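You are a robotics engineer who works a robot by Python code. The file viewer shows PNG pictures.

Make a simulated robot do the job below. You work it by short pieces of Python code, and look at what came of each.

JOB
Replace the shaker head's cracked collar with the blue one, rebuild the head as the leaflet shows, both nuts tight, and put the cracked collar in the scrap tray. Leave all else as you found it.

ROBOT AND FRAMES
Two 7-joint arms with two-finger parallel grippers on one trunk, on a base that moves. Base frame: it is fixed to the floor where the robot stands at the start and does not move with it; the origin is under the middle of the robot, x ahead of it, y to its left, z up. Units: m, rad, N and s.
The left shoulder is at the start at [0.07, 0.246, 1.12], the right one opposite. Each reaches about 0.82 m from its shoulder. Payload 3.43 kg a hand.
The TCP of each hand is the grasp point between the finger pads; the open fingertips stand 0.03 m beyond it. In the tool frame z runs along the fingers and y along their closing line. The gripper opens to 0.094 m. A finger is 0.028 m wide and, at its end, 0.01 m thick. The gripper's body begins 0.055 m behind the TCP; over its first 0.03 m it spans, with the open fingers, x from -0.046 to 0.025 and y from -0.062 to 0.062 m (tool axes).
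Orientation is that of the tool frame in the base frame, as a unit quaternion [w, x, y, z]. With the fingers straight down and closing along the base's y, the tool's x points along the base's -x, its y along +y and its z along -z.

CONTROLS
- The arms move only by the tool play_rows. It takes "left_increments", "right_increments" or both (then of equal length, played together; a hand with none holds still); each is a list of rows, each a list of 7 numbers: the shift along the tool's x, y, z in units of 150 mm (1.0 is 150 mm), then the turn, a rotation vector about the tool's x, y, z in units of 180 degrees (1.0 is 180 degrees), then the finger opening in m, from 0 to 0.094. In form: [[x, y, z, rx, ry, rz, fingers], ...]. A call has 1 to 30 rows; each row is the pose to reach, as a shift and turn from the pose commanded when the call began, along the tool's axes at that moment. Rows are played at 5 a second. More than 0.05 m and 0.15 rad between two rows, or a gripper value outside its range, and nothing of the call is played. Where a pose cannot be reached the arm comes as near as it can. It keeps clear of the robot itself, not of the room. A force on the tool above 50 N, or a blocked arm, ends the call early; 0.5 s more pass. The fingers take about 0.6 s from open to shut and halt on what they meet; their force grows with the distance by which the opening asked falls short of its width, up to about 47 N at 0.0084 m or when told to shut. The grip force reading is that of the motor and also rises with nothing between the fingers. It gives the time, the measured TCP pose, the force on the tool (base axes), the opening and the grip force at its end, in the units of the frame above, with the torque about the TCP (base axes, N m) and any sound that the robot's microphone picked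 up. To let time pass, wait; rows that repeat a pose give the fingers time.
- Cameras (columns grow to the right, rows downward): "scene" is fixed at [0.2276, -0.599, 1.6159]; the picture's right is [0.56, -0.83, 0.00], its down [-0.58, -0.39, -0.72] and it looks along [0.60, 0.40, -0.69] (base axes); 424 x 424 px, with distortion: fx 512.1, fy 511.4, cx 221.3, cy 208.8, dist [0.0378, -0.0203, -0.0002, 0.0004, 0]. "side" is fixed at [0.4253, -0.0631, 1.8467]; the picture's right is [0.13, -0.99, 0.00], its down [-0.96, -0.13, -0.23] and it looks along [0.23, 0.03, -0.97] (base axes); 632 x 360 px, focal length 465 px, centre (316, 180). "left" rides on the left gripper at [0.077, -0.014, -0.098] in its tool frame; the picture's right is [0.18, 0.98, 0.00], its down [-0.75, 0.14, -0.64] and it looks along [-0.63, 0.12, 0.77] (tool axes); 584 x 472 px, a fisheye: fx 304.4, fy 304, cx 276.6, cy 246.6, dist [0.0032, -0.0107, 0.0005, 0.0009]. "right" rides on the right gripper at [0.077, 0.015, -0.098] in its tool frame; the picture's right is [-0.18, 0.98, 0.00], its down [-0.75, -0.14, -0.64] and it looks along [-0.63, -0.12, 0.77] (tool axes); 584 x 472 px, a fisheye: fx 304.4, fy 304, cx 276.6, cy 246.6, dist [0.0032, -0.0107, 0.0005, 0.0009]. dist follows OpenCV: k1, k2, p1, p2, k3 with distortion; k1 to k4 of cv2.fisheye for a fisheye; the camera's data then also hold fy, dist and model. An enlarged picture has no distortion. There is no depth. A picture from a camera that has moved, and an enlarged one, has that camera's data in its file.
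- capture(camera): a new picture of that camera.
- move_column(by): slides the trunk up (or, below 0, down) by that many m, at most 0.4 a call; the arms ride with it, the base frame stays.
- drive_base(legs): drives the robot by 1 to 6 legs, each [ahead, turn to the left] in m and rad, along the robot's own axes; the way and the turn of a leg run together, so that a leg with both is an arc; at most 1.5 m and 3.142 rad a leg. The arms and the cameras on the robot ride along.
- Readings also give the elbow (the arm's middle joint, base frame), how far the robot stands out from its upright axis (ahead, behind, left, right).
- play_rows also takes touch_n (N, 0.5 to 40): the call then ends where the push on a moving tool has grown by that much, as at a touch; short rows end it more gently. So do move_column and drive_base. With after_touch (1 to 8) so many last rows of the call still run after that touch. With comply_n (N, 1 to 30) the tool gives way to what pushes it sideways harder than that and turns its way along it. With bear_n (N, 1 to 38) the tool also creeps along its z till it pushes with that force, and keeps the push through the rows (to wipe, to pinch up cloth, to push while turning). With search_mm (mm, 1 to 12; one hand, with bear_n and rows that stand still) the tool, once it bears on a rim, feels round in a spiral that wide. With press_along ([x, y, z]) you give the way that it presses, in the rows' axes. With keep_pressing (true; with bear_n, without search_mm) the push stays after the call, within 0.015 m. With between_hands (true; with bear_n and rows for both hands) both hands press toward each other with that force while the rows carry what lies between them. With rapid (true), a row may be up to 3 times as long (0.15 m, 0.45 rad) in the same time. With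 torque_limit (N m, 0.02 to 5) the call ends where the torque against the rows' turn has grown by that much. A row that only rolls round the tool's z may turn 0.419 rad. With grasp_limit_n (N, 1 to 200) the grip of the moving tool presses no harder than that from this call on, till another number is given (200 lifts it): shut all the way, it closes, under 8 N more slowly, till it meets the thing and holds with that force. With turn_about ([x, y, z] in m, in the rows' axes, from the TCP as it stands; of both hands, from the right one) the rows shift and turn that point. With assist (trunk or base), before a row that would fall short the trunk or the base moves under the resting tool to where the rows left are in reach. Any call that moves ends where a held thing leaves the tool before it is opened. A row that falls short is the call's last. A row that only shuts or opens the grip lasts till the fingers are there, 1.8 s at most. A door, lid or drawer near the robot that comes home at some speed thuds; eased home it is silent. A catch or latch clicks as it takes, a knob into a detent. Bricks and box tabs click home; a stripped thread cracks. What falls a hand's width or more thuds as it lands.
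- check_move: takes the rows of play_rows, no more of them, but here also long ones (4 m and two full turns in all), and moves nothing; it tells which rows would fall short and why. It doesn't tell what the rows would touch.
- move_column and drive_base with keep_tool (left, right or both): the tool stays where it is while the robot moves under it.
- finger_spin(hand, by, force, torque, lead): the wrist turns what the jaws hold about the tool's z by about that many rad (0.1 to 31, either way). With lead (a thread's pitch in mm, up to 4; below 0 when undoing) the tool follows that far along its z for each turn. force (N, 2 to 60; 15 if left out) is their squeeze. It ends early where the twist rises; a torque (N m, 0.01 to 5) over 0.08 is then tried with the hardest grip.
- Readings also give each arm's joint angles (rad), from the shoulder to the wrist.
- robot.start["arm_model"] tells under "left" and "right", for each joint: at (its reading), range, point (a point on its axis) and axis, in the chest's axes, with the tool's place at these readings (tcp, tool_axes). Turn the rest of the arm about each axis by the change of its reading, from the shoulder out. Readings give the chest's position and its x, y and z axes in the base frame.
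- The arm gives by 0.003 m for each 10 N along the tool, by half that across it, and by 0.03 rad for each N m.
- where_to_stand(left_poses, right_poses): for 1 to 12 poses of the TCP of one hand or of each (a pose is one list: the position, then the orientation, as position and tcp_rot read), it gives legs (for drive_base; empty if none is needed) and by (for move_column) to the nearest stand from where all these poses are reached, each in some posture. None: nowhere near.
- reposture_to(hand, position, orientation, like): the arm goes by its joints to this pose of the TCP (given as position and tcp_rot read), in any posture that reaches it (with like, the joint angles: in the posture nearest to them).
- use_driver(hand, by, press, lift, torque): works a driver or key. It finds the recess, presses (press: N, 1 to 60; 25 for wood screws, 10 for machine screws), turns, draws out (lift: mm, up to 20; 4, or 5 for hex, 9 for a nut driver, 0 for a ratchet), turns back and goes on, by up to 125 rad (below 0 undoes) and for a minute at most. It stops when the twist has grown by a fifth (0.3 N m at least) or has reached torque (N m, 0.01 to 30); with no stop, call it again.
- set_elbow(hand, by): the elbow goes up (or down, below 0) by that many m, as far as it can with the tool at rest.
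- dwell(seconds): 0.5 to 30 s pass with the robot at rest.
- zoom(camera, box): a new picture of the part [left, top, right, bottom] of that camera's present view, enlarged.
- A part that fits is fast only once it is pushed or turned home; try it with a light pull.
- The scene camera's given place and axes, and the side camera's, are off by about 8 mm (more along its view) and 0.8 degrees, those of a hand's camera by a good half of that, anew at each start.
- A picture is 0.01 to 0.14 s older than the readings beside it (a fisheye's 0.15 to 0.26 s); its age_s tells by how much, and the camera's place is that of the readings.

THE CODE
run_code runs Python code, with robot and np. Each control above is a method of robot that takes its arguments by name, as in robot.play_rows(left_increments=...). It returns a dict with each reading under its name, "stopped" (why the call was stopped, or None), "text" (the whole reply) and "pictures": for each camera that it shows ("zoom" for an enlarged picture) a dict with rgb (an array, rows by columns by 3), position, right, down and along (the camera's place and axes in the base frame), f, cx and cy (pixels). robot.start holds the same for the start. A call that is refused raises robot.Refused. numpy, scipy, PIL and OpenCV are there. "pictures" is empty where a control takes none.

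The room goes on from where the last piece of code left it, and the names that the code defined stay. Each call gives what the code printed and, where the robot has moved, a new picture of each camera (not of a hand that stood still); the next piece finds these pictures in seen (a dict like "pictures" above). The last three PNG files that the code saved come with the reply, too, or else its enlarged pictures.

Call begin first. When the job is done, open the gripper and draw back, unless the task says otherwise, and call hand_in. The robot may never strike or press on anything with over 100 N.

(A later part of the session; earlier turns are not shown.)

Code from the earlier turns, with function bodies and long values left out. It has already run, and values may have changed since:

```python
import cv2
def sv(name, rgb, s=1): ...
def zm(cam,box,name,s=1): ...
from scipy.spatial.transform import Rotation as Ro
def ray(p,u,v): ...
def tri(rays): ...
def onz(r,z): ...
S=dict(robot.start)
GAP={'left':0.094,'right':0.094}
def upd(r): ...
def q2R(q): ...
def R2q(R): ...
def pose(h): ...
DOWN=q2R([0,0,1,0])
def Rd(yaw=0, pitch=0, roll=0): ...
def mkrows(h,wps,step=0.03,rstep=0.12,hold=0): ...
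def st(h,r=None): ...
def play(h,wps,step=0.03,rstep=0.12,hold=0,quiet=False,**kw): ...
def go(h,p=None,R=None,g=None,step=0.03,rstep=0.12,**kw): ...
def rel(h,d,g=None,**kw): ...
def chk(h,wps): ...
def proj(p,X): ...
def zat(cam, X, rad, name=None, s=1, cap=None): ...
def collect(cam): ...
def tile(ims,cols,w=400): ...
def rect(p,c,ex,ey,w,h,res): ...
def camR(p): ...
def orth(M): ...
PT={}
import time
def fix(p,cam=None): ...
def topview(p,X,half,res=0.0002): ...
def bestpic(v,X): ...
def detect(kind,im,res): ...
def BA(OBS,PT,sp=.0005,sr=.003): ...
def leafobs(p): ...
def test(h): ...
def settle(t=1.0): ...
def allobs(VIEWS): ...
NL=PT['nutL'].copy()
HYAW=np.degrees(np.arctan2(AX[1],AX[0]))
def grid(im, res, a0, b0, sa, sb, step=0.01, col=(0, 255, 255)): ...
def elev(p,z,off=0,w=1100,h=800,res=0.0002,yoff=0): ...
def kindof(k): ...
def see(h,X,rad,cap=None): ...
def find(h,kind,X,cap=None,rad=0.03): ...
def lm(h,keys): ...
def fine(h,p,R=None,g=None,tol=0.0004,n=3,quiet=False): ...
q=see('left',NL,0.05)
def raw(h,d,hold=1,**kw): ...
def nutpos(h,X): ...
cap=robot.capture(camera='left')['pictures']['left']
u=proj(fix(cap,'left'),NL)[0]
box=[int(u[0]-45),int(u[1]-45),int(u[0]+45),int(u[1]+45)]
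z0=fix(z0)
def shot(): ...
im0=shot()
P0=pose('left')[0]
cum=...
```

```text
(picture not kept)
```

```python
CMD={h:pose(h) for h in('left','right')}
def reset(h): CMD[h]=pose(h)
def mkrows(h,wps,step=0.03,rstep=0.12,hold=0):
    p0,R0=CMD[h]; rows=[]; pa,Ra=p0,R0; ga=GAP[h]
    for wp in wps:
        pb_,Rb,g=wp
        pb_=pa if pb_ is None else np.array(pb_,float); Rb=Ra if Rb is None else Rb; g=ga if g is None else g
        rv=(Ra.inv()*Rb).as_rotvec()
        n=max(1,int(np.ceil(np.linalg.norm(pb_-pa)/step-1e-6)),int(np.ceil(np.linalg.norm(rv)/rstep-1e-6)))
        for i in range(1,n+1):
            p=pa+(pb_-pa)*i/n; R=Ra*Ro.from_rotvec(rv*i/n)
            rows.append([*map(float,R0.inv().apply(p-p0)/0.15),*map(float,(R0.inv()*R).as_rotvec()/np.pi),float(g)])
        pa,Ra,ga=pb_,Rb,g
    rows+= [list(rows[-1]) for _ in range(hold)]
    return rows,ga,(pa,Ra)
def st(h,r=None):
    p,R=pose(h); e=(R*DOWN.inv()).as_euler('ZYX',degrees=True)
    print(f"[{h} t={S['time']:.1f}] p={p} cmd={CMD[h][0]} ypr={np.round(e,1)} F={S[h+'_ft_force']} M={S[h+'_moment']} gap={S[h+'_finger_gap']} gf={S[h+'_grasp_force']}"+(f" STOP={S['stopped']}" if S.get('stopped') else ''))
    if r is not None:
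        for l in r['text'].split('\n'):
            k=l.split(':')[0]
            if not (k.startswith('left_') or k.startswith('right_') or 'joints allow' in k or k in('time','trunk travel left (down, up)','robot x, y, heading','stands out','chest position','chest axes')): print('   >',l)
def play(h,wps,step=0.03,rstep=0.12,hold=0,quiet=False,gain=0.3,**kw):
    rows,g,(pe,Re)=mkrows(h,wps,step,rstep,hold); pb4,Rb4=CMD[h]
    assert len(rows)<=30,len(rows)
    r=upd(robot.play_rows(**{h+'_increments':rows},**kw)); GAP[h]=g
    p,R=pose(h); F=np.linalg.norm(S[h+'_ft_force'])
    odd=r['stopped'] or any(k in kw for k in('bear_n','comply_n','turn_about','assist'))
    if odd or np.linalg.norm(p-pe)>0.004+F*0.0004: CMD[h]=(p,R); quiet=quiet and bool(odd) and not r['stopped']
    else:
        k=gain if (F<4 and np.linalg.norm(pe-pb4)>0.002) else 0
        kr=gain if (F<4 and (Re.inv()*Rb4).magnitude()>0.02) else 0
        CMD[h]=(pe+k*(p-pe),Re*Ro.from_rotvec(kr*(Re.inv()*R).as_rotvec()))
    if not quiet: st(h,r)
    return r
def rel(h,d,g=None,**kw): return go(h,CMD[h][0]+np.array(d,float),None,g,**kw)
def chk(h,wps):
    rows,g,_=mkrows(h,wps,step=0.1,rstep=0.4)
    r=robot.check_move(**{h+'_increments':rows}); print(r['text']); return r
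def grip(h,g,**kw): return play(h,[(None,None,g)],hold=3,**kw)
chk('right',[([0.48,-0.13,1.08],Rd(55,35),None)])
go('right',[0.48,-0.13,1.08],Rd(55,35)); go('left',[NL[0],NL[1],1.105],Rd(HYAW),0.042); settle()
q=see('right',[NL[0],NL[1],1.09],0.07); sv('a.png',elev(q,1.09,yoff=0.06,w=800,h=800)); print(q['position'])
```

```text
right hand would fall short: row 2, 3 (row 2: joint 4 at its end (1 is at the shoulder); short by 0.033 m and 0.244 rad; the last pose is in reach with the trunk moved by -0.2 m; with assist the robot looks for a place from which the rows are in reach)
[right t=192.8] p=[ 0.5072 -0.1574  1.148 ] cmd=[ 0.5072 -0.1574  1.148 ] ypr=[ 22.5 -14.9   4.6] F=[-0.2, -0.6, -0.1] M=[0.01, 0.0, -0.01] gap=0.0941 gf=0.1
   > right hand out of reach, approached as far as the arm can: row 5 (row 5: joint 4 at its end (1 is at the shoulder); short by 0.01 m and 0.087 rad)
[left t=193.6] p=[0.6176 0.0555 1.1047] cmd=[0.6169 0.0555 1.1049] ypr=[-1.5  0.2 -0. ] F=[0.5, -0.5, -0.3] M=[0.0, 0.01, 0.01] gap=0.0419 gf=0.0
[ 0.4163 -0.1827  1.2284]
at 195 s; pictures: scene, right, left, side, a.png
```

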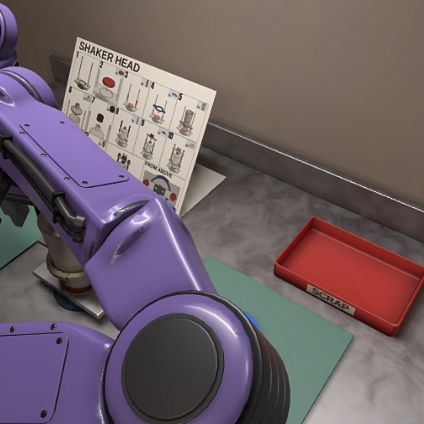

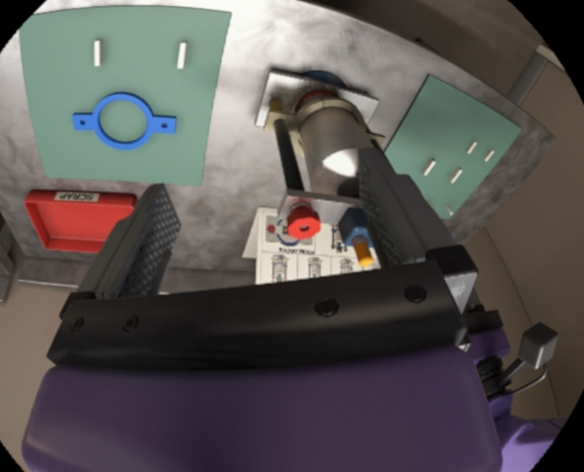

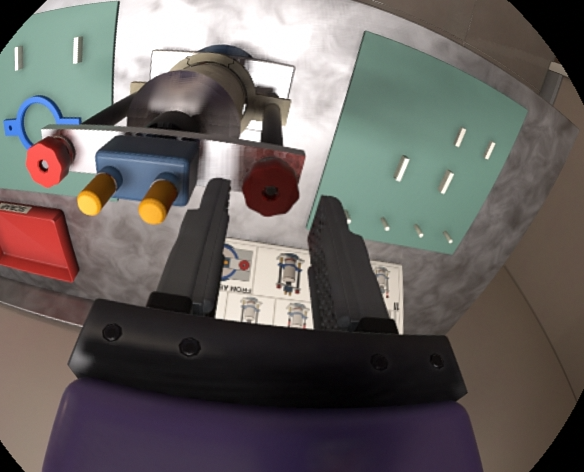

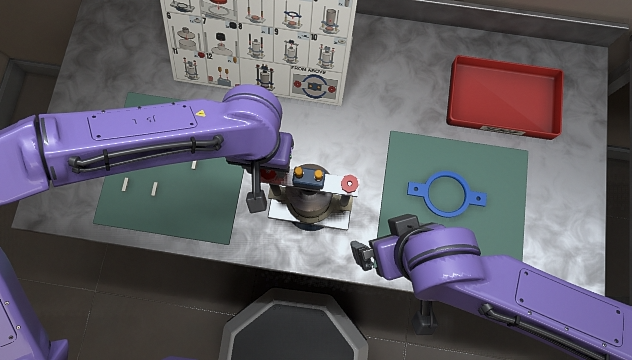

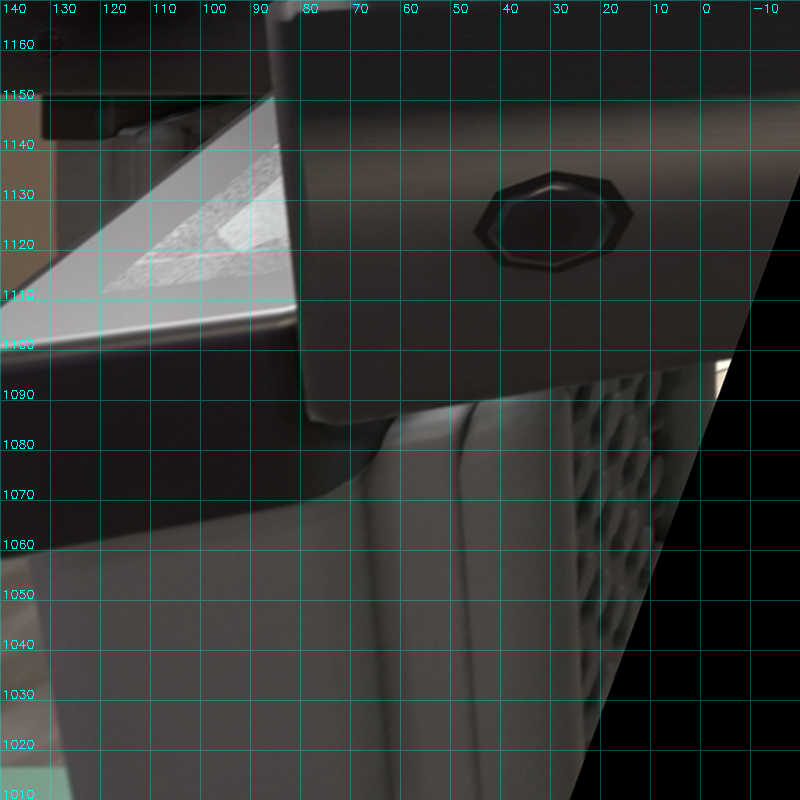

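```python
rel('left',[0,0,0.04],quiet=True); go('right',[0.54,-0.18,1.17],Rd(20,10),quiet=True)
r=upd(robot.move_column(by=-0.16,keep_tool='both')); reset('left'); reset('right'); st('left',r); st('right'); print(S['chest position'],S['left_elbow'],S['right_elbow'])
def ok(h,wps): return 'every row' in chk(h,wps)['text']
for P,R in [([0.49,-0.13,1.08],Rd(52,35)),([0.52,-0.16,1.09],Rd(62,35)),([0.52,-0.16,1.12],Rd(62,25))]:
    if ok('right',[(P,R,None)]): go('right',P,R); break
go('left',[NL[0],NL[1],1.105],Rd(HYAW),0.042); settle()
q=see('right',[NL[0],NL[1],1.09],0.07); sv('a.png',elev(q,1.09,yoff=0.06,w=800,h=800)); print(q['position'])
```

```text
[left t=199.6] p=[0.6183 0.0554 1.1456] cmd=[0.6183 0.0554 1.1456] ypr=[-1.5  0.2 -0. ] F=[0.4, 0.3, 0.9] M=[0.02, 0.01, -0.03] gap=0.0419 gf=0.2
[right t=199.6] p=[ 0.5416 -0.182   1.1715] cmd=[ 0.5416 -0.182   1.1715] ypr=[ 19.8 -10.   -0.3] F=[-0.1, -0.2, -0.1] M=[0.03, -0.03, 0.02] gap=0.0941 gf=0.0
[0.1697, -0.0001, 1.0795] [0.4101, 0.3159, 1.3033] [0.3454, -0.4628, 1.2457]
right hand would fall short: row 2 (row 2: joint 4 at its end (1 is at the shoulder); short by 0.01 m and 0.052 rad; the last pose is in reach with the trunk moved by -0.05 m; with assist the robot looks for a place from which the rows are in reach)
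every row is in reach
[right t=201.7] p=[ 0.5188 -0.1595  1.0889] cmd=[ 0.5196 -0.1598  1.0897] ypr=[ 62.3 -34.7   0.1] F=[0.1, -0.1, -0.5] M=[-0.02, 0.04, 0.0] gap=0.0941 gf=0.0
[left t=202.7] p=[0.6157 0.0553 1.1042] cmd=[0.6163 0.0554 1.1048] ypr=[-2.1 -0.1  0.1] F=[0.2, -0.3, -0.6] M=[0.0, 0.0, 0.0] gap=0.0419 gf=0.1
[ 0.4485 -0.2522  1.1311]
at 204 s; pictures: scene, right, side, a.png
```

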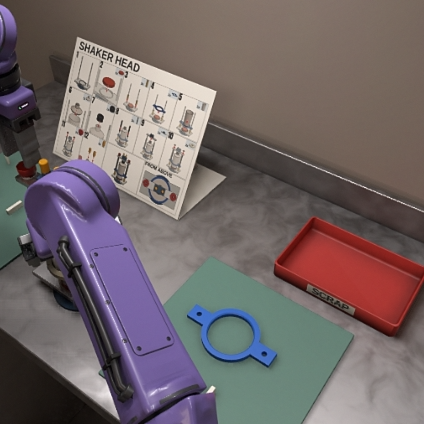

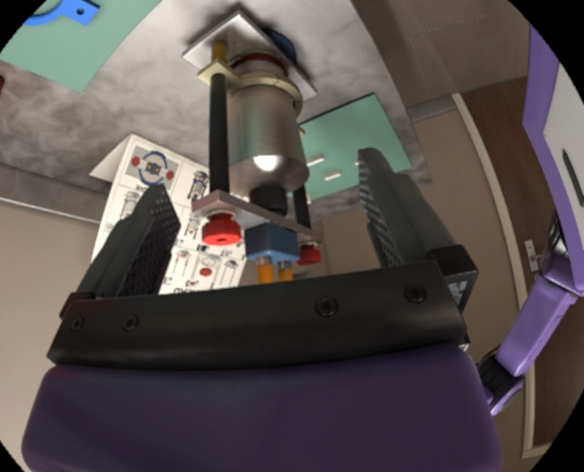

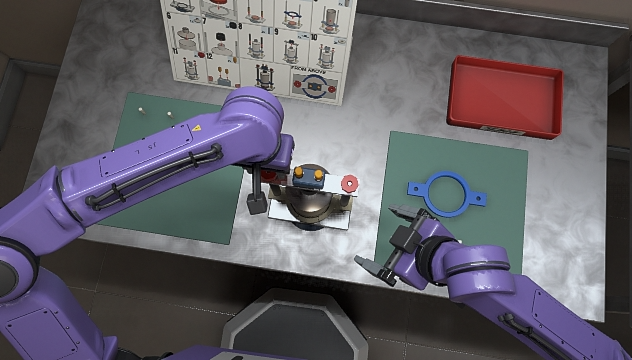

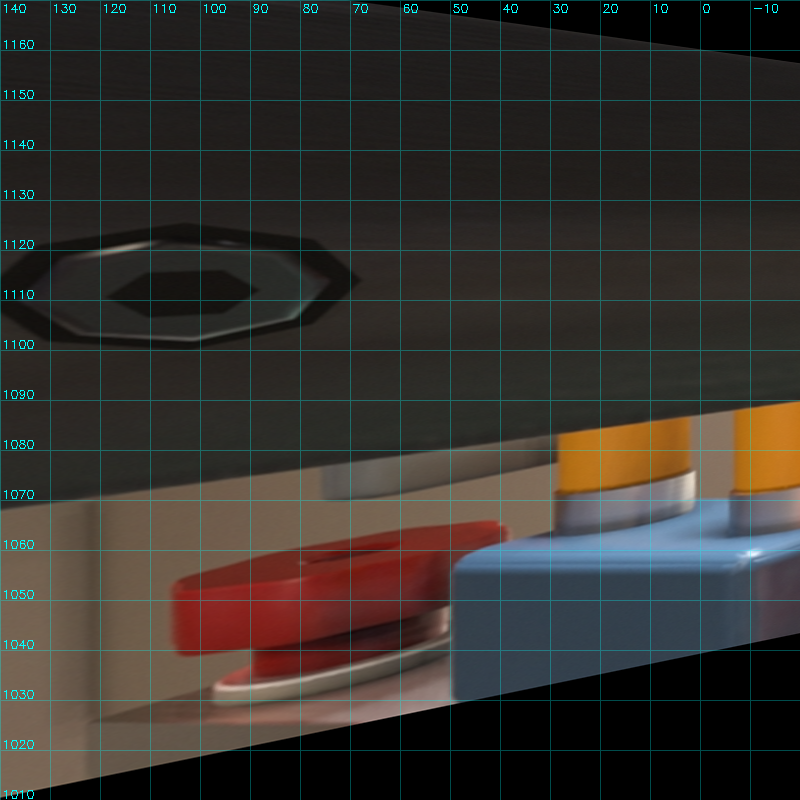

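```python
for P,R in [([0.51,-0.13,1.12],Rd(55,55)),([0.53,-0.16,1.12],Rd(65,55))]:
    if ok('right',[(P,R,None)]): go('right',P,R); break
settle()
q=see('right',[NL[0],NL[1],1.09],0.07); sv('a.png',elev(q,1.09,yoff=0.06,w=800,h=800)); print(q['position'])
sv('b.png',q['rgb'][::-1,::-1],1.5)
```

```text
right hand would fall short: row 1 (row 1: joint 4 at its end (1 is at the shoulder); short by 0.014 m and 0.122 rad; the last pose is in reach with the trunk moved by -0.05 m; with assist the robot looks for a place from which the rows are in reach)
every row is in reach
[right t=204.9] p=[ 0.5293 -0.1593  1.1184] cmd=[ 0.5298 -0.1598  1.1195] ypr=[ 65.5 -54.9  -0.4] F=[0.0, 0.3, 0.2] M=[0.02, 0.01, -0.02] gap=0.0941 gf=0.0
[ 0.4598 -0.2625  1.119 ]
at 206 s; pictures: scene, right, side, a.png, b.png
```

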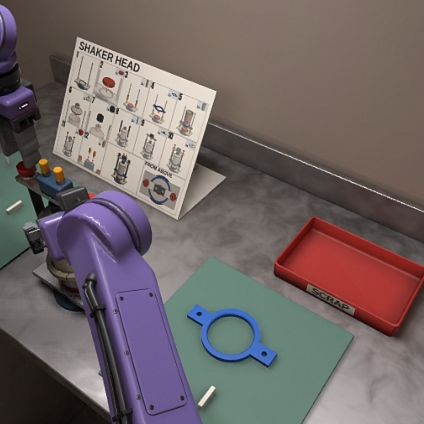

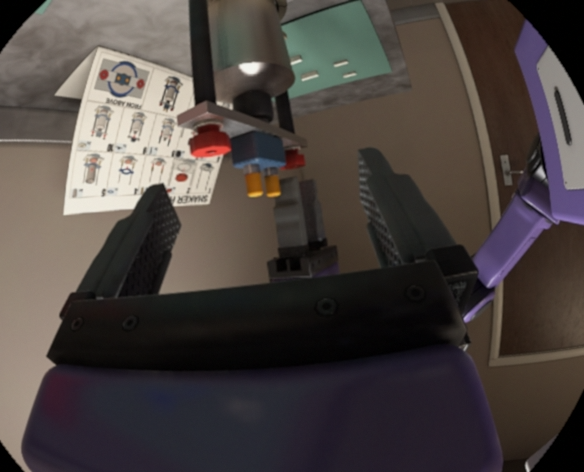

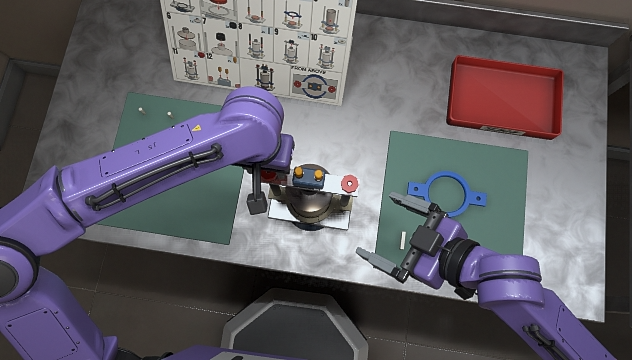

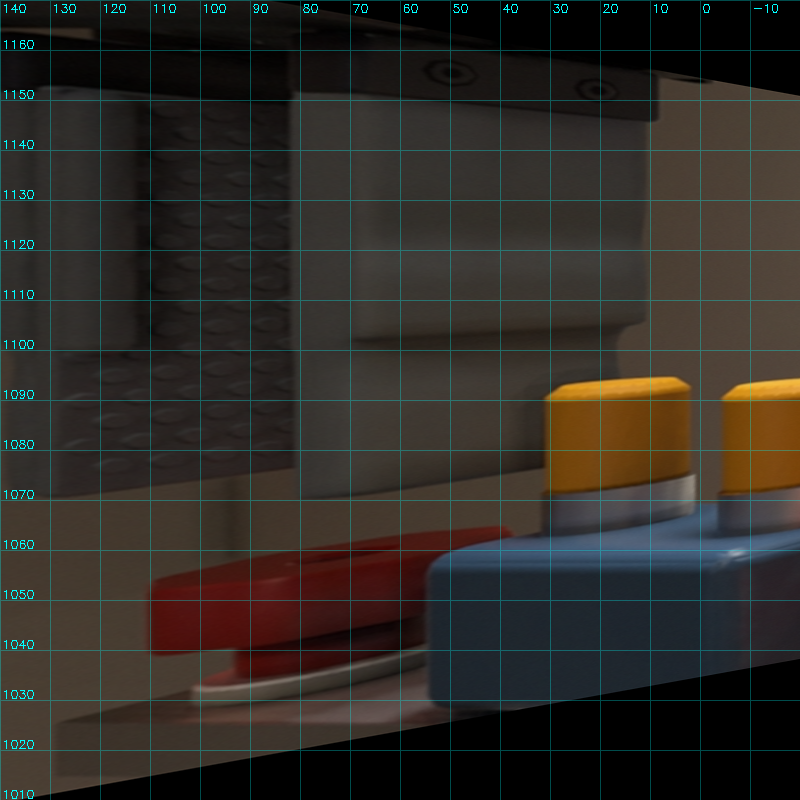

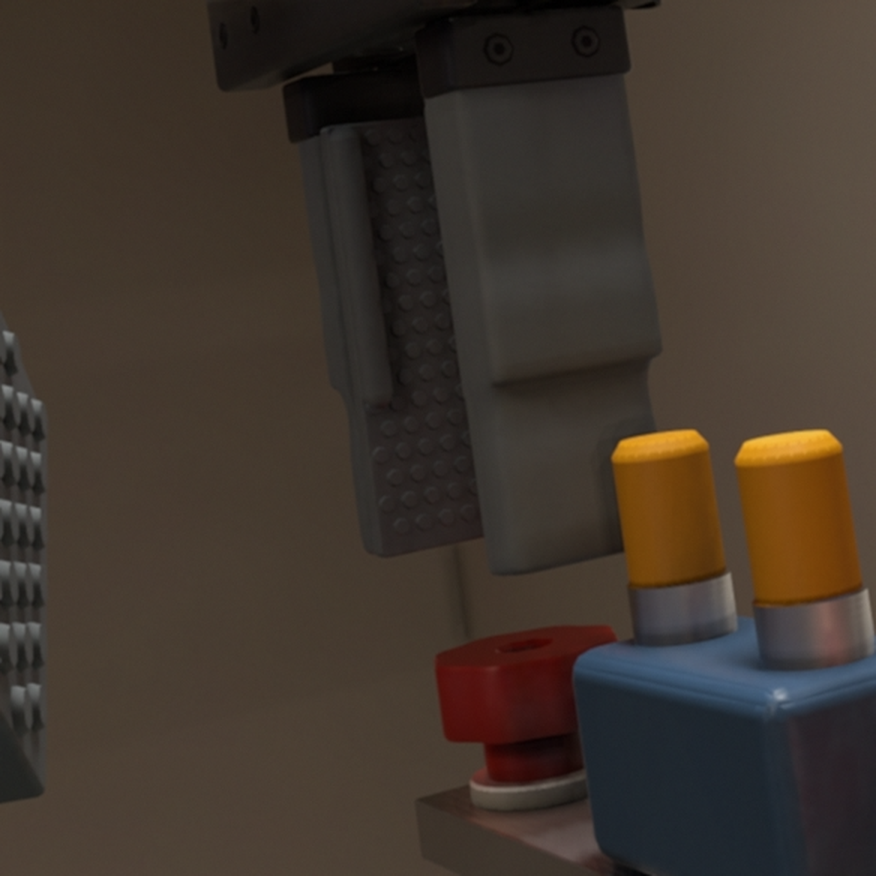

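```python
go('left',[NL[0],NL[1],1.073],Rd(HYAW),0.042,step=0.008,touch_n=5)
grip('left',0.0)
R0=CMD['left'][1]
for a in (0.1,0.2,0.35):
    r=go('left',None,R0*Ro.from_rotvec([0,0,-a]),rstep=0.04,hold=2,torque_limit=1.5)
    if r['stopped']: break
settle(0.6)
q=see('left',NL,0.05); sv('a.png',q['rgb'])
```

```text
[left t=207.7] p=[0.6154 0.0551 1.0734] cmd=[0.6163 0.0554 1.0731] ypr=[-2.1 -0.1  0.1] F=[0.2, -0.6, -0.3] M=[-0.04, 0.0, 0.02] gap=0.0419 gf=0.1
[left t=208.8] p=[0.6153 0.0549 1.0733] cmd=[0.6163 0.0554 1.0731] ypr=[-2.1 -0.1  0.1] F=[-0.7, -0.4, 0.4] M=[-0.03, -0.01, -0.01] gap=0.0306 gf=46.9
[left t=209.9] p=[0.6153 0.0549 1.0734] cmd=[0.6163 0.0554 1.0731] ypr=[ 3.3 -0.2  0.3] F=[0.3, 0.0, 1.1] M=[0.01, 0.03, -0.14] gap=0.0306 gf=46.9
[left t=211.0] p=[0.6153 0.0549 1.0734] cmd=[0.6163 0.0554 1.0731] ypr=[ 9.4 -0.2  0.2] F=[-0.6, -0.4, 0.4] M=[-0.07, 0.01, -0.15] gap=0.0306 gf=47.3
[left t=212.6] p=[0.6154 0.0549 1.0734] cmd=[0.6163 0.0554 1.0731] ypr=[18.3  0.1  0.2] F=[0.7, -1.2, 0.8] M=[-0.01, -0.01, -0.08] gap=0.0306 gf=46.6
at 213 s; pictures: scene, left, side, a.png
```

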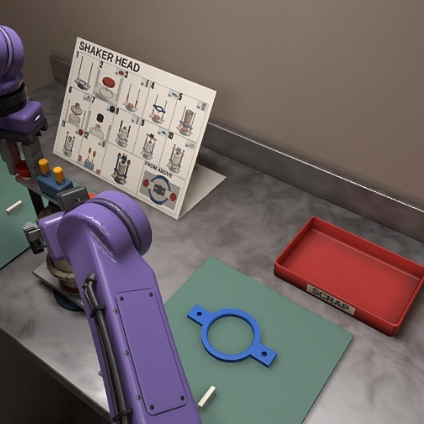

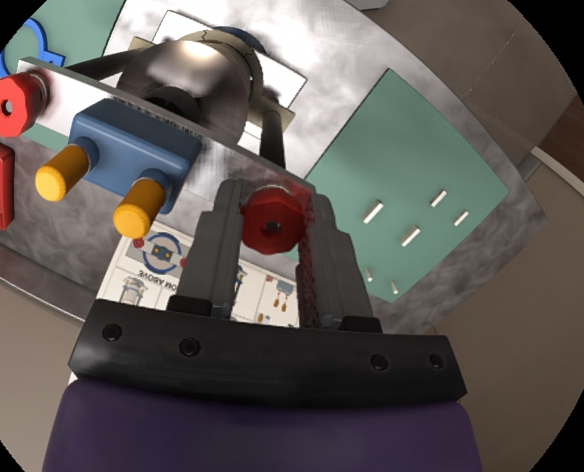

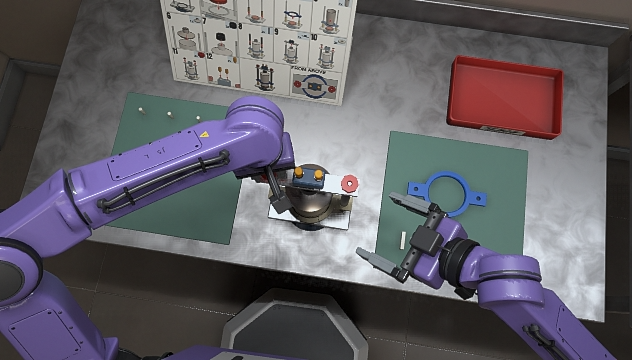

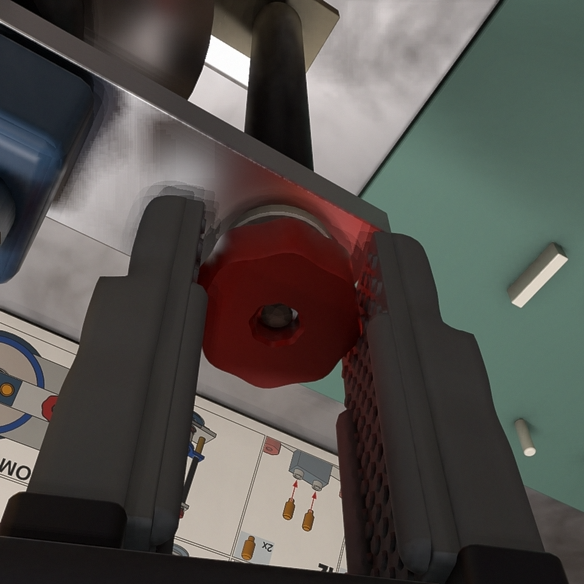

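```python
def spin(h,**kw):
    r=upd(robot.finger_spin(hand=h,**kw)); reset(h); GAP[h]=S[h+'_finger_gap']; st(h,r); return r
qa=see('right',[NL[0],NL[1],1.05],0.035)
r=spin('left',by=-6.28,force=15,torque=0.4,lead=-1.25); settle()
qb=see('right',[NL[0],NL[1],1.05],0.035)
def face(q,X,half=0.03,res=0.0001):
    X=np.array(X,float); d=X-q['position']; d[2]=0; d/=np.linalg.norm(d); e=np.cross(d,[0,0,1.]); n=int(2*half/res)
    return grid(rect(q,X,e,np.array([0,0,-1.]),n,n,res),res,0,X[2],1,-1,step=0.005)
sv('a.png',np.hstack([face(qa,[NL[0],NL[1],1.05]),face(qb,[NL[0],NL[1],1.05])]))
q=see('left',NL,0.05); sv('b.png',q['rgb'])
```

```text
[left t=243.9] p=[0.6157 0.0548 1.0738] cmd=[0.6157 0.0548 1.0738] ypr=[17.8  0.5  0.1] F=[0.1, 0.4, -0.5] M=[-0.03, 0.01, 0.01] gap=0.0484 gf=0.1
   > fingers rolled: -6.283
   > strokes: 3
at 245 s; pictures: scene, left, side, a.png, b.png
```

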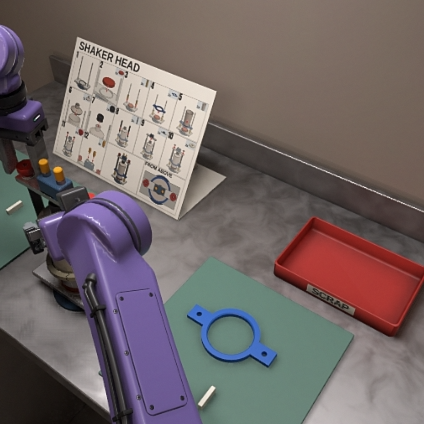

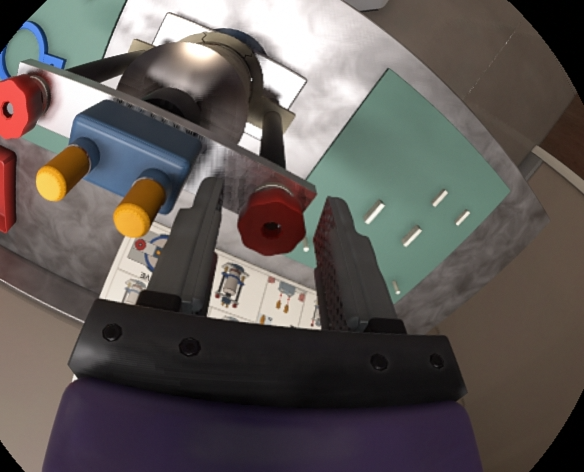

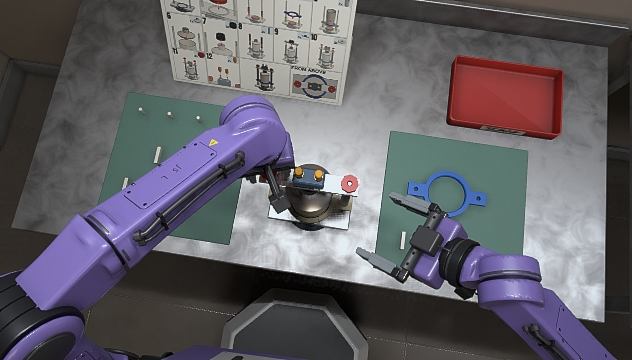

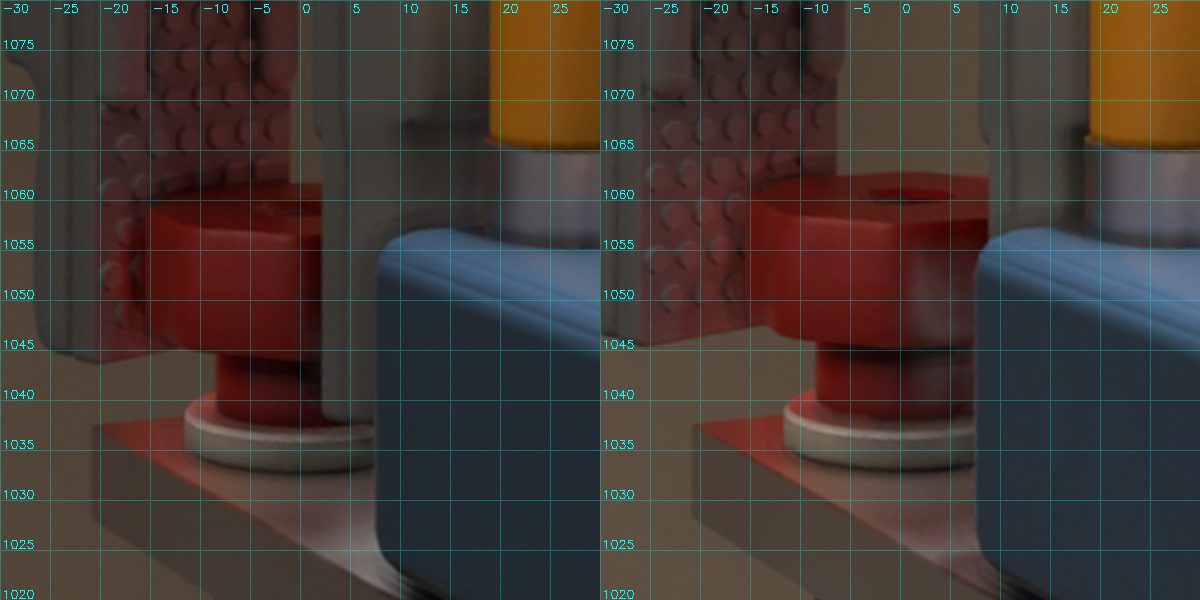

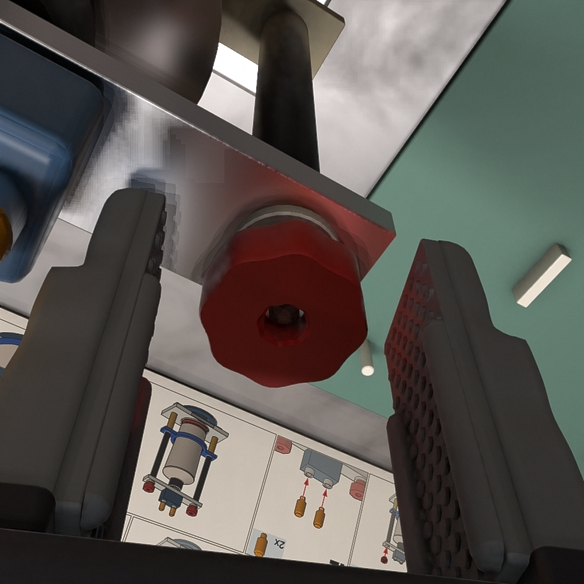

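```python
t0=time.time()
r=spin('left',by=-31,force=15,torque=0.4,lead=-1.25); print(time.time()-t0); settle()
qb=see('right',[NL[0],NL[1],1.05],0.035); sv('a.png',face(qb,[NL[0],NL[1],1.05]))
```

```text
[left t=309.4] p=[0.6171 0.0554 1.0748] cmd=[0.6171 0.0554 1.0748] ypr=[107.8   0.2   0.6] F=[0.7, -0.2, 0.3] M=[-0.03, 0.01, 0.0] gap=0.0484 gf=0.1
   > fingers rolled: -14.155
   > strokes: 6
59.4329948425293
at 310 s; pictures: scene, left, side, a.png
```

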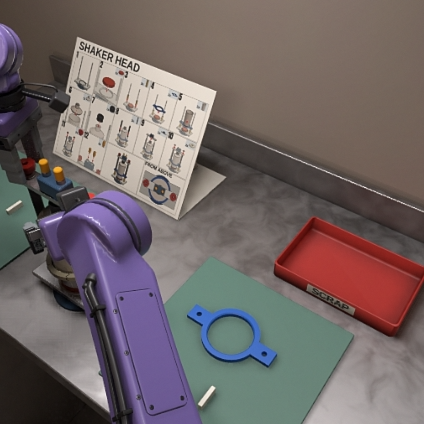

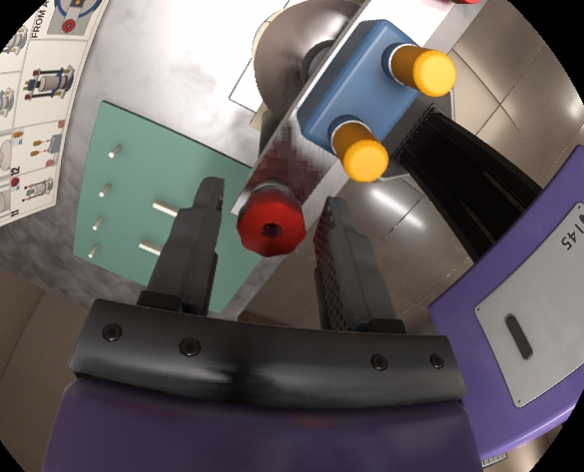

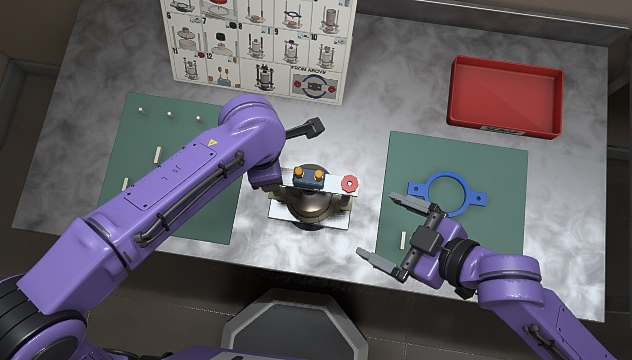

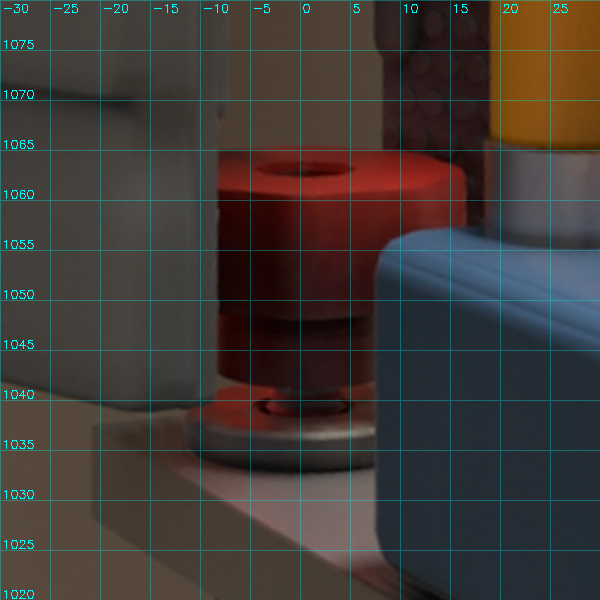

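```python
TURN={'L':0.35+6.283+14.155,'R':0}
def nutz(k): return 1.0586+TURN[k]/(2*np.pi)*0.00125
for i in range(2):
    go('left',[NL[0],NL[1],nutz('L')+0.0145],Rd(HYAW+20),quiet=True)
    r=spin('left',by=-31,force=15,torque=0.4,lead=-1.25); TURN['L']-=r['fingers rolled']; print(TURN)
    if S['left_finger_gap']<0.036 or r['stopped']: break
settle()
qb=see('right',[NL[0],NL[1],1.055],0.035); sv('a.png',face(qb,[NL[0],NL[1],1.055]))
```

```text
[left t=332.2] p=[0.6164 0.0549 1.0844] cmd=[0.6164 0.0549 1.0844] ypr=[98.5 -0.1 -0.3] F=[-1.0, -0.9, -0.9] M=[-0.01, 0.01, 0.04] gap=0.0315 gf=12.7 STOP=it has come off its thread and is still held
   > fingers rolled: -4.538
   > strokes: 2
   > stopped: it has come off its thread and is still held
{'L': 25.326, 'R': 0}
at 333 s; pictures: scene, left, side, a.png
```

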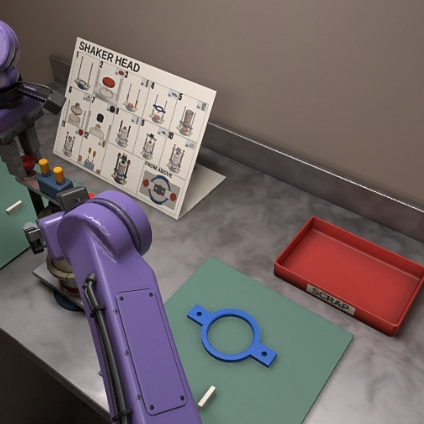

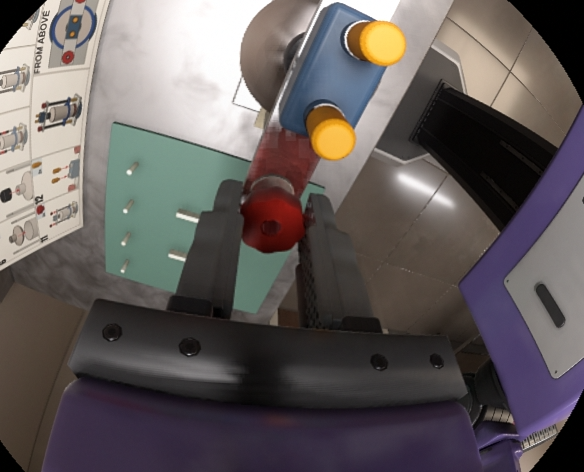

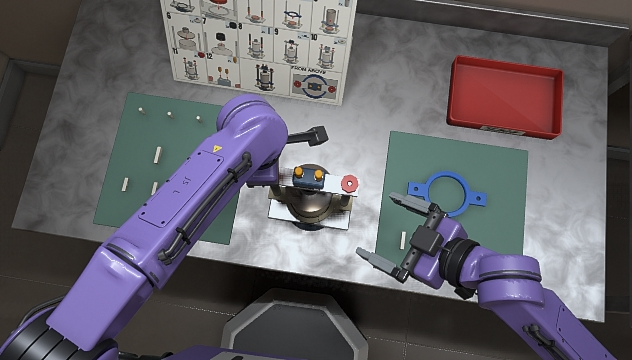

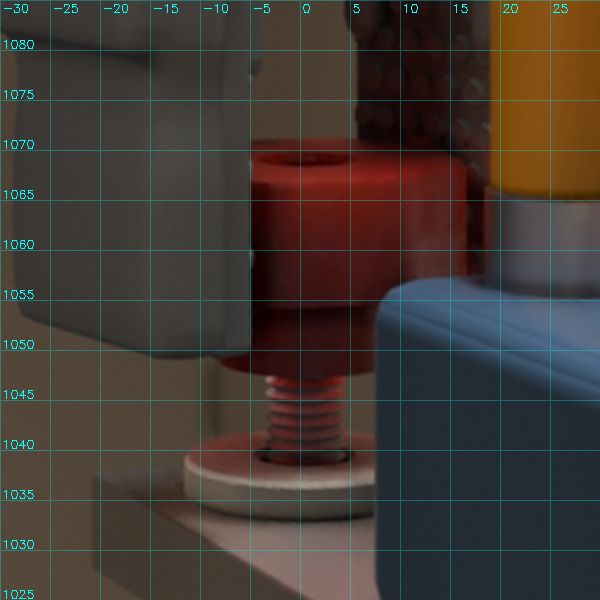

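```python
GAP['left']=0.027
rel('left',[0,0,0.02],step=0.005,quiet=True); rel('left',[0,0,0.04],quiet=True); settle()
qb=see('right',[NL[0],NL[1],1.05],0.035); sv('a.png',face(qb,[NL[0],NL[1],1.05]))
PARK={'nutL':np.array([0.68,0.19])}
go('left',[0.65,0.19,1.14],Rd(HYAW)); go('left',[*PARK['nutL'],0.845],quiet=True)
r=go('left',[*PARK['nutL'],0.815],step=0.002,touch_n=3); settle(0.6); st('left')
q=see('left',[*PARK['nutL'],0.8],0.04); sv('b.png',q['rgb'])
```

```text
[left t=339.9] p=[0.6507 0.1904 1.1402] cmd=[0.6502 0.1901 1.1401] ypr=[-1.5  0.   0. ] F=[-0.5, 0.4, 0.3] M=[0.0, -0.01, -0.01] gap=0.0311 gf=20.5
[left t=345.8] p=[0.681  0.1899 0.8226] cmd=[0.681  0.1899 0.8226] ypr=[-1.5  0.   0. ] F=[-0.2, 1.0, 0.3] M=[0.04, 0.0, 0.02] gap=0.0311 gf=20.7 STOP=stopped in row 14 (left hand): the force on the tool changed by as much as was asked; the commanded pose now lies on the row's line, as far along as the tool got
   > stopped in row 14 (left hand): the force on the tool changed by as much as was asked; the commanded pose now lies on the row's line, as far along as the tool got
[left t=346.4] p=[0.681  0.1899 0.8226] cmd=[0.681  0.1899 0.8226] ypr=[-1.5  0.   0.1] F=[0.1, -0.1, 1.2] M=[0.02, 0.0, 0.0] gap=0.0311 gf=20.7
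at 346 s; pictures: scene, left, side, a.png, b.png
```

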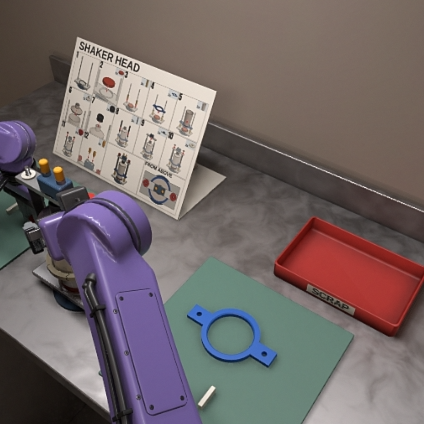

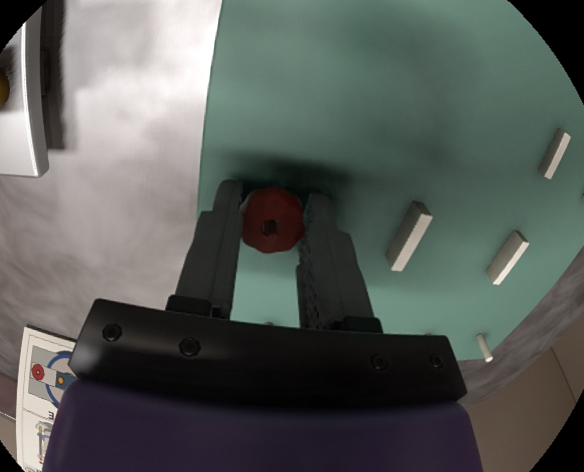

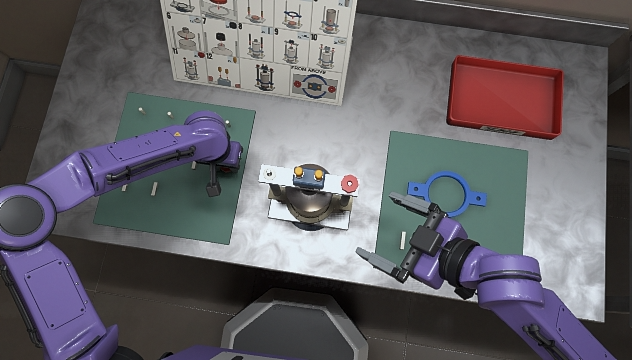

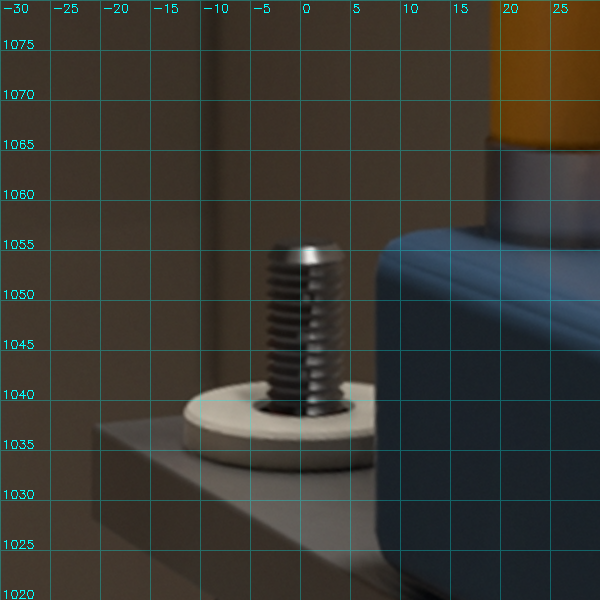

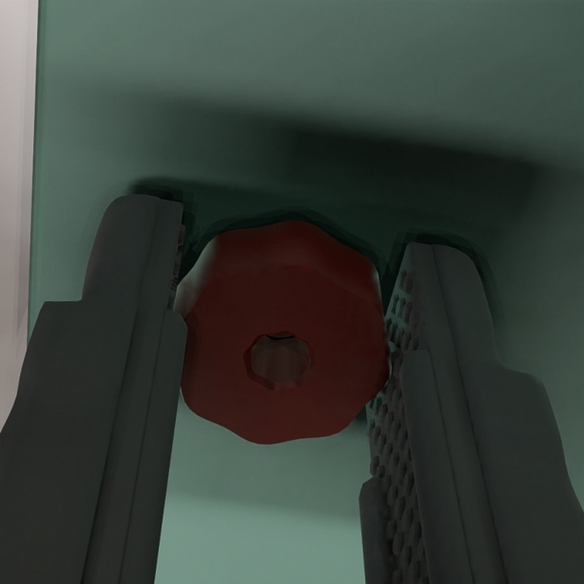

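```python
grip('left',0.045,quiet=True); rel('left',[0,0,0.05],quiet=True); settle()
q=see('left',[*PARK['nutL'],0.8],0.04); sv('b.png',grid(topview(q,[*PARK['nutL'],0.808],0.03,0.0001),0.0001,PARK['nutL'][1],PARK['nutL'][0],-1,-1,0.005))
play('left',[([0.66,0.19,1.12],None,None),([NL[0],NL[1],1.12],Rd(HYAW),0.032)],quiet=True)
go('left',[NL[0],NL[1],1.075],step=0.015)
r=go('left',[NL[0],NL[1],1.058],step=0.001,touch_n=3); settle(0.6); st('left')
qb=see('right',[NL[0],NL[1],1.045],0.035); sv('a.png',face(qb,[NL[0],NL[1],1.045]))
q=see('left',[NL[0],NL[1],1.04],0.035); sv('c.png',q['rgb'])
```

```text
[left t=354.1] p=[0.6164 0.0563 1.0749] cmd=[0.6166 0.0557 1.075 ] ypr=[-1.9 -0.  -0.1] F=[0.6, -0.4, -0.4] M=[-0.05, 0.03, 0.01] gap=0.0321 gf=0.0
[left t=357.2] p=[0.6156 0.0551 1.0648] cmd=[0.6156 0.0551 1.0648] ypr=[-1.9 -0.  -0.1] F=[0.1, -0.2, 0.2] M=[0.02, -0.02, 0.01] gap=0.0321 gf=0.2 STOP=stopped in row 13 (left hand): the force on the tool changed by as much as was asked; the commanded pose now lies on the row's line, as far along as the tool got
   > stopped in row 13 (left hand): the force on the tool changed by as much as was asked; the commanded pose now lies on the row's line, as far along as the tool got
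[left t=357.8] p=[0.6156 0.0551 1.0648] cmd=[0.6156 0.0551 1.0648] ypr=[-1.9 -0.  -0.1] F=[-0.2, -0.5, 0.7] M=[0.02, 0.01, 0.01] gap=0.0321 gf=0.5
at 358 s; pictures: scene, left, side, b.png, a.png, c.png
```

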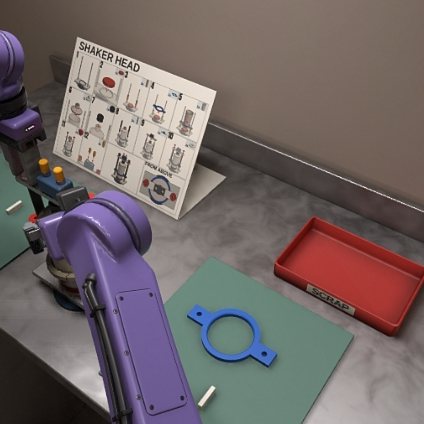

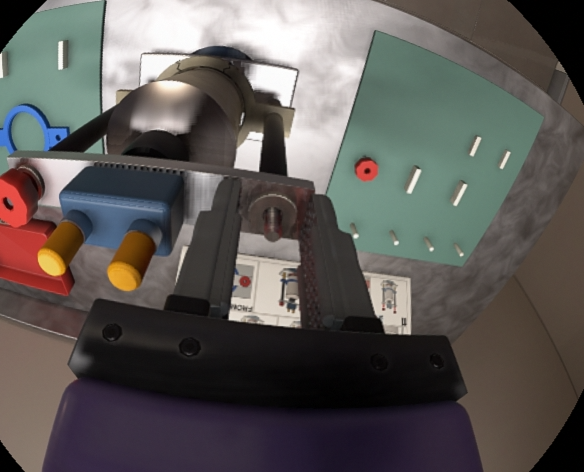

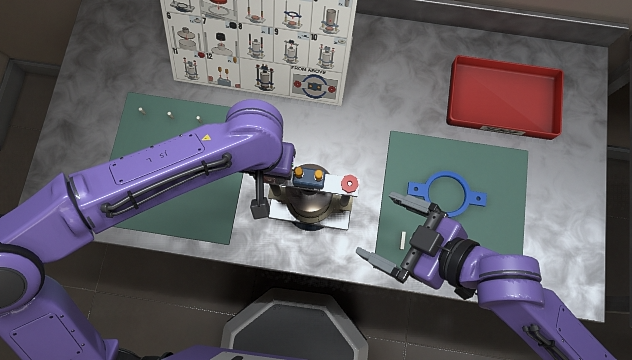

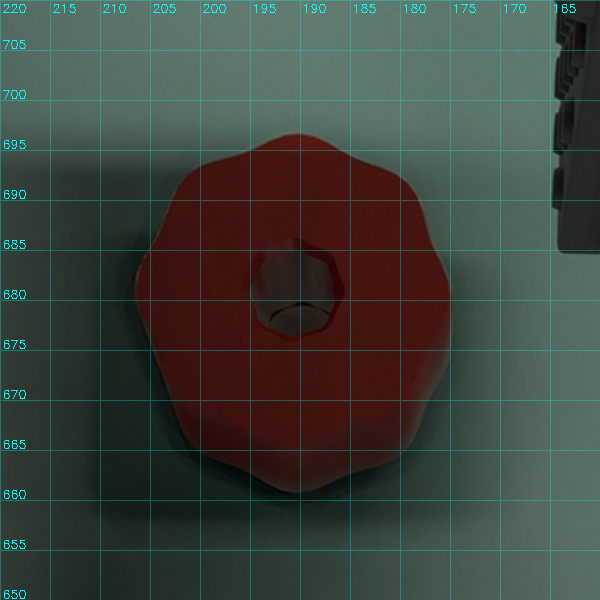

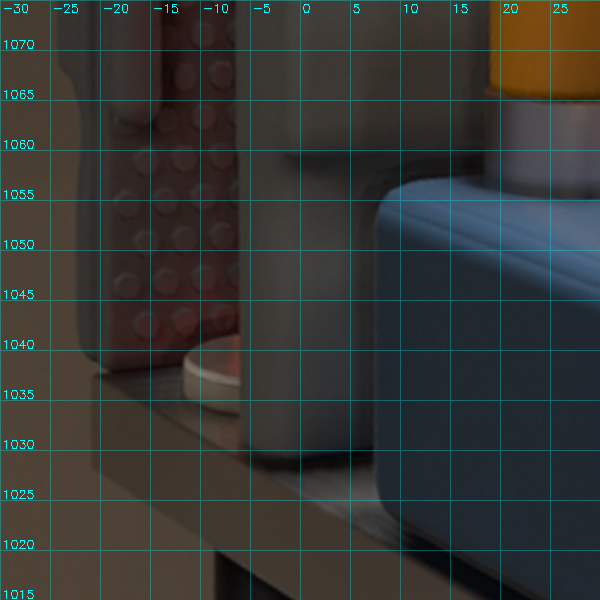

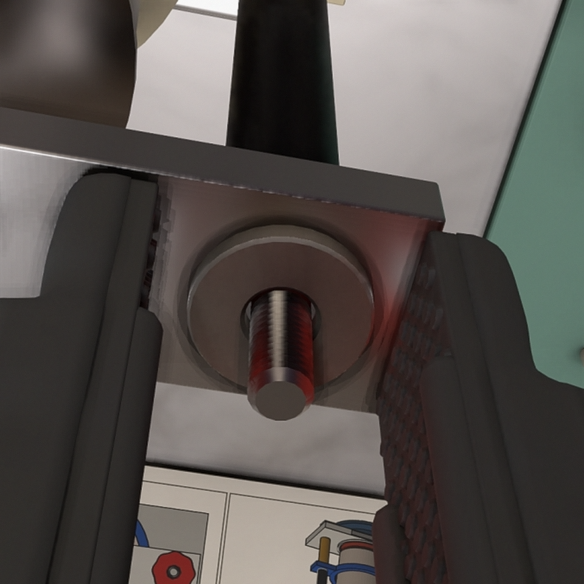

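```python
grip('left',0.020)
rel('left',[0,0,0.006],step=0.002); rel('left',[0,0,0.03],step=0.005); settle()
qb=see('right',[NL[0],NL[1],1.06],0.035); sv('a.png',face(qb,[NL[0],NL[1],1.06]))
def tip(h,d=0.03): p,R=CMD[h]; return p+R.apply([0,0,d])
q=see('left',tip('left'),0.035); sv('c.png',q['rgb'])
```

```text
[left t=359.0] p=[0.6152 0.0543 1.0648] cmd=[0.6156 0.0551 1.0648] ypr=[-1.9 -0.  -0.1] F=[0.1, -0.8, 0.0] M=[-0.02, -0.01, 0.0] gap=0.0233 gf=14.3
[left t=360.0] p=[0.615  0.0554 1.0711] cmd=[0.6154 0.0552 1.0709] ypr=[-1.9 -0.1 -0.1] F=[0.6, 0.4, 0.1] M=[0.0, 0.0, 0.0] gap=0.0233 gf=14.3
[left t=361.5] p=[0.6152 0.0551 1.0996] cmd=[0.6154 0.0552 1.1005] ypr=[-1.9 -0.1 -0.1] F=[0.1, -0.2, 0.0] M=[0.0, 0.0, 0.0] gap=0.0233 gf=15.2
at 363 s; pictures: scene, left, side, a.png, c.png
```

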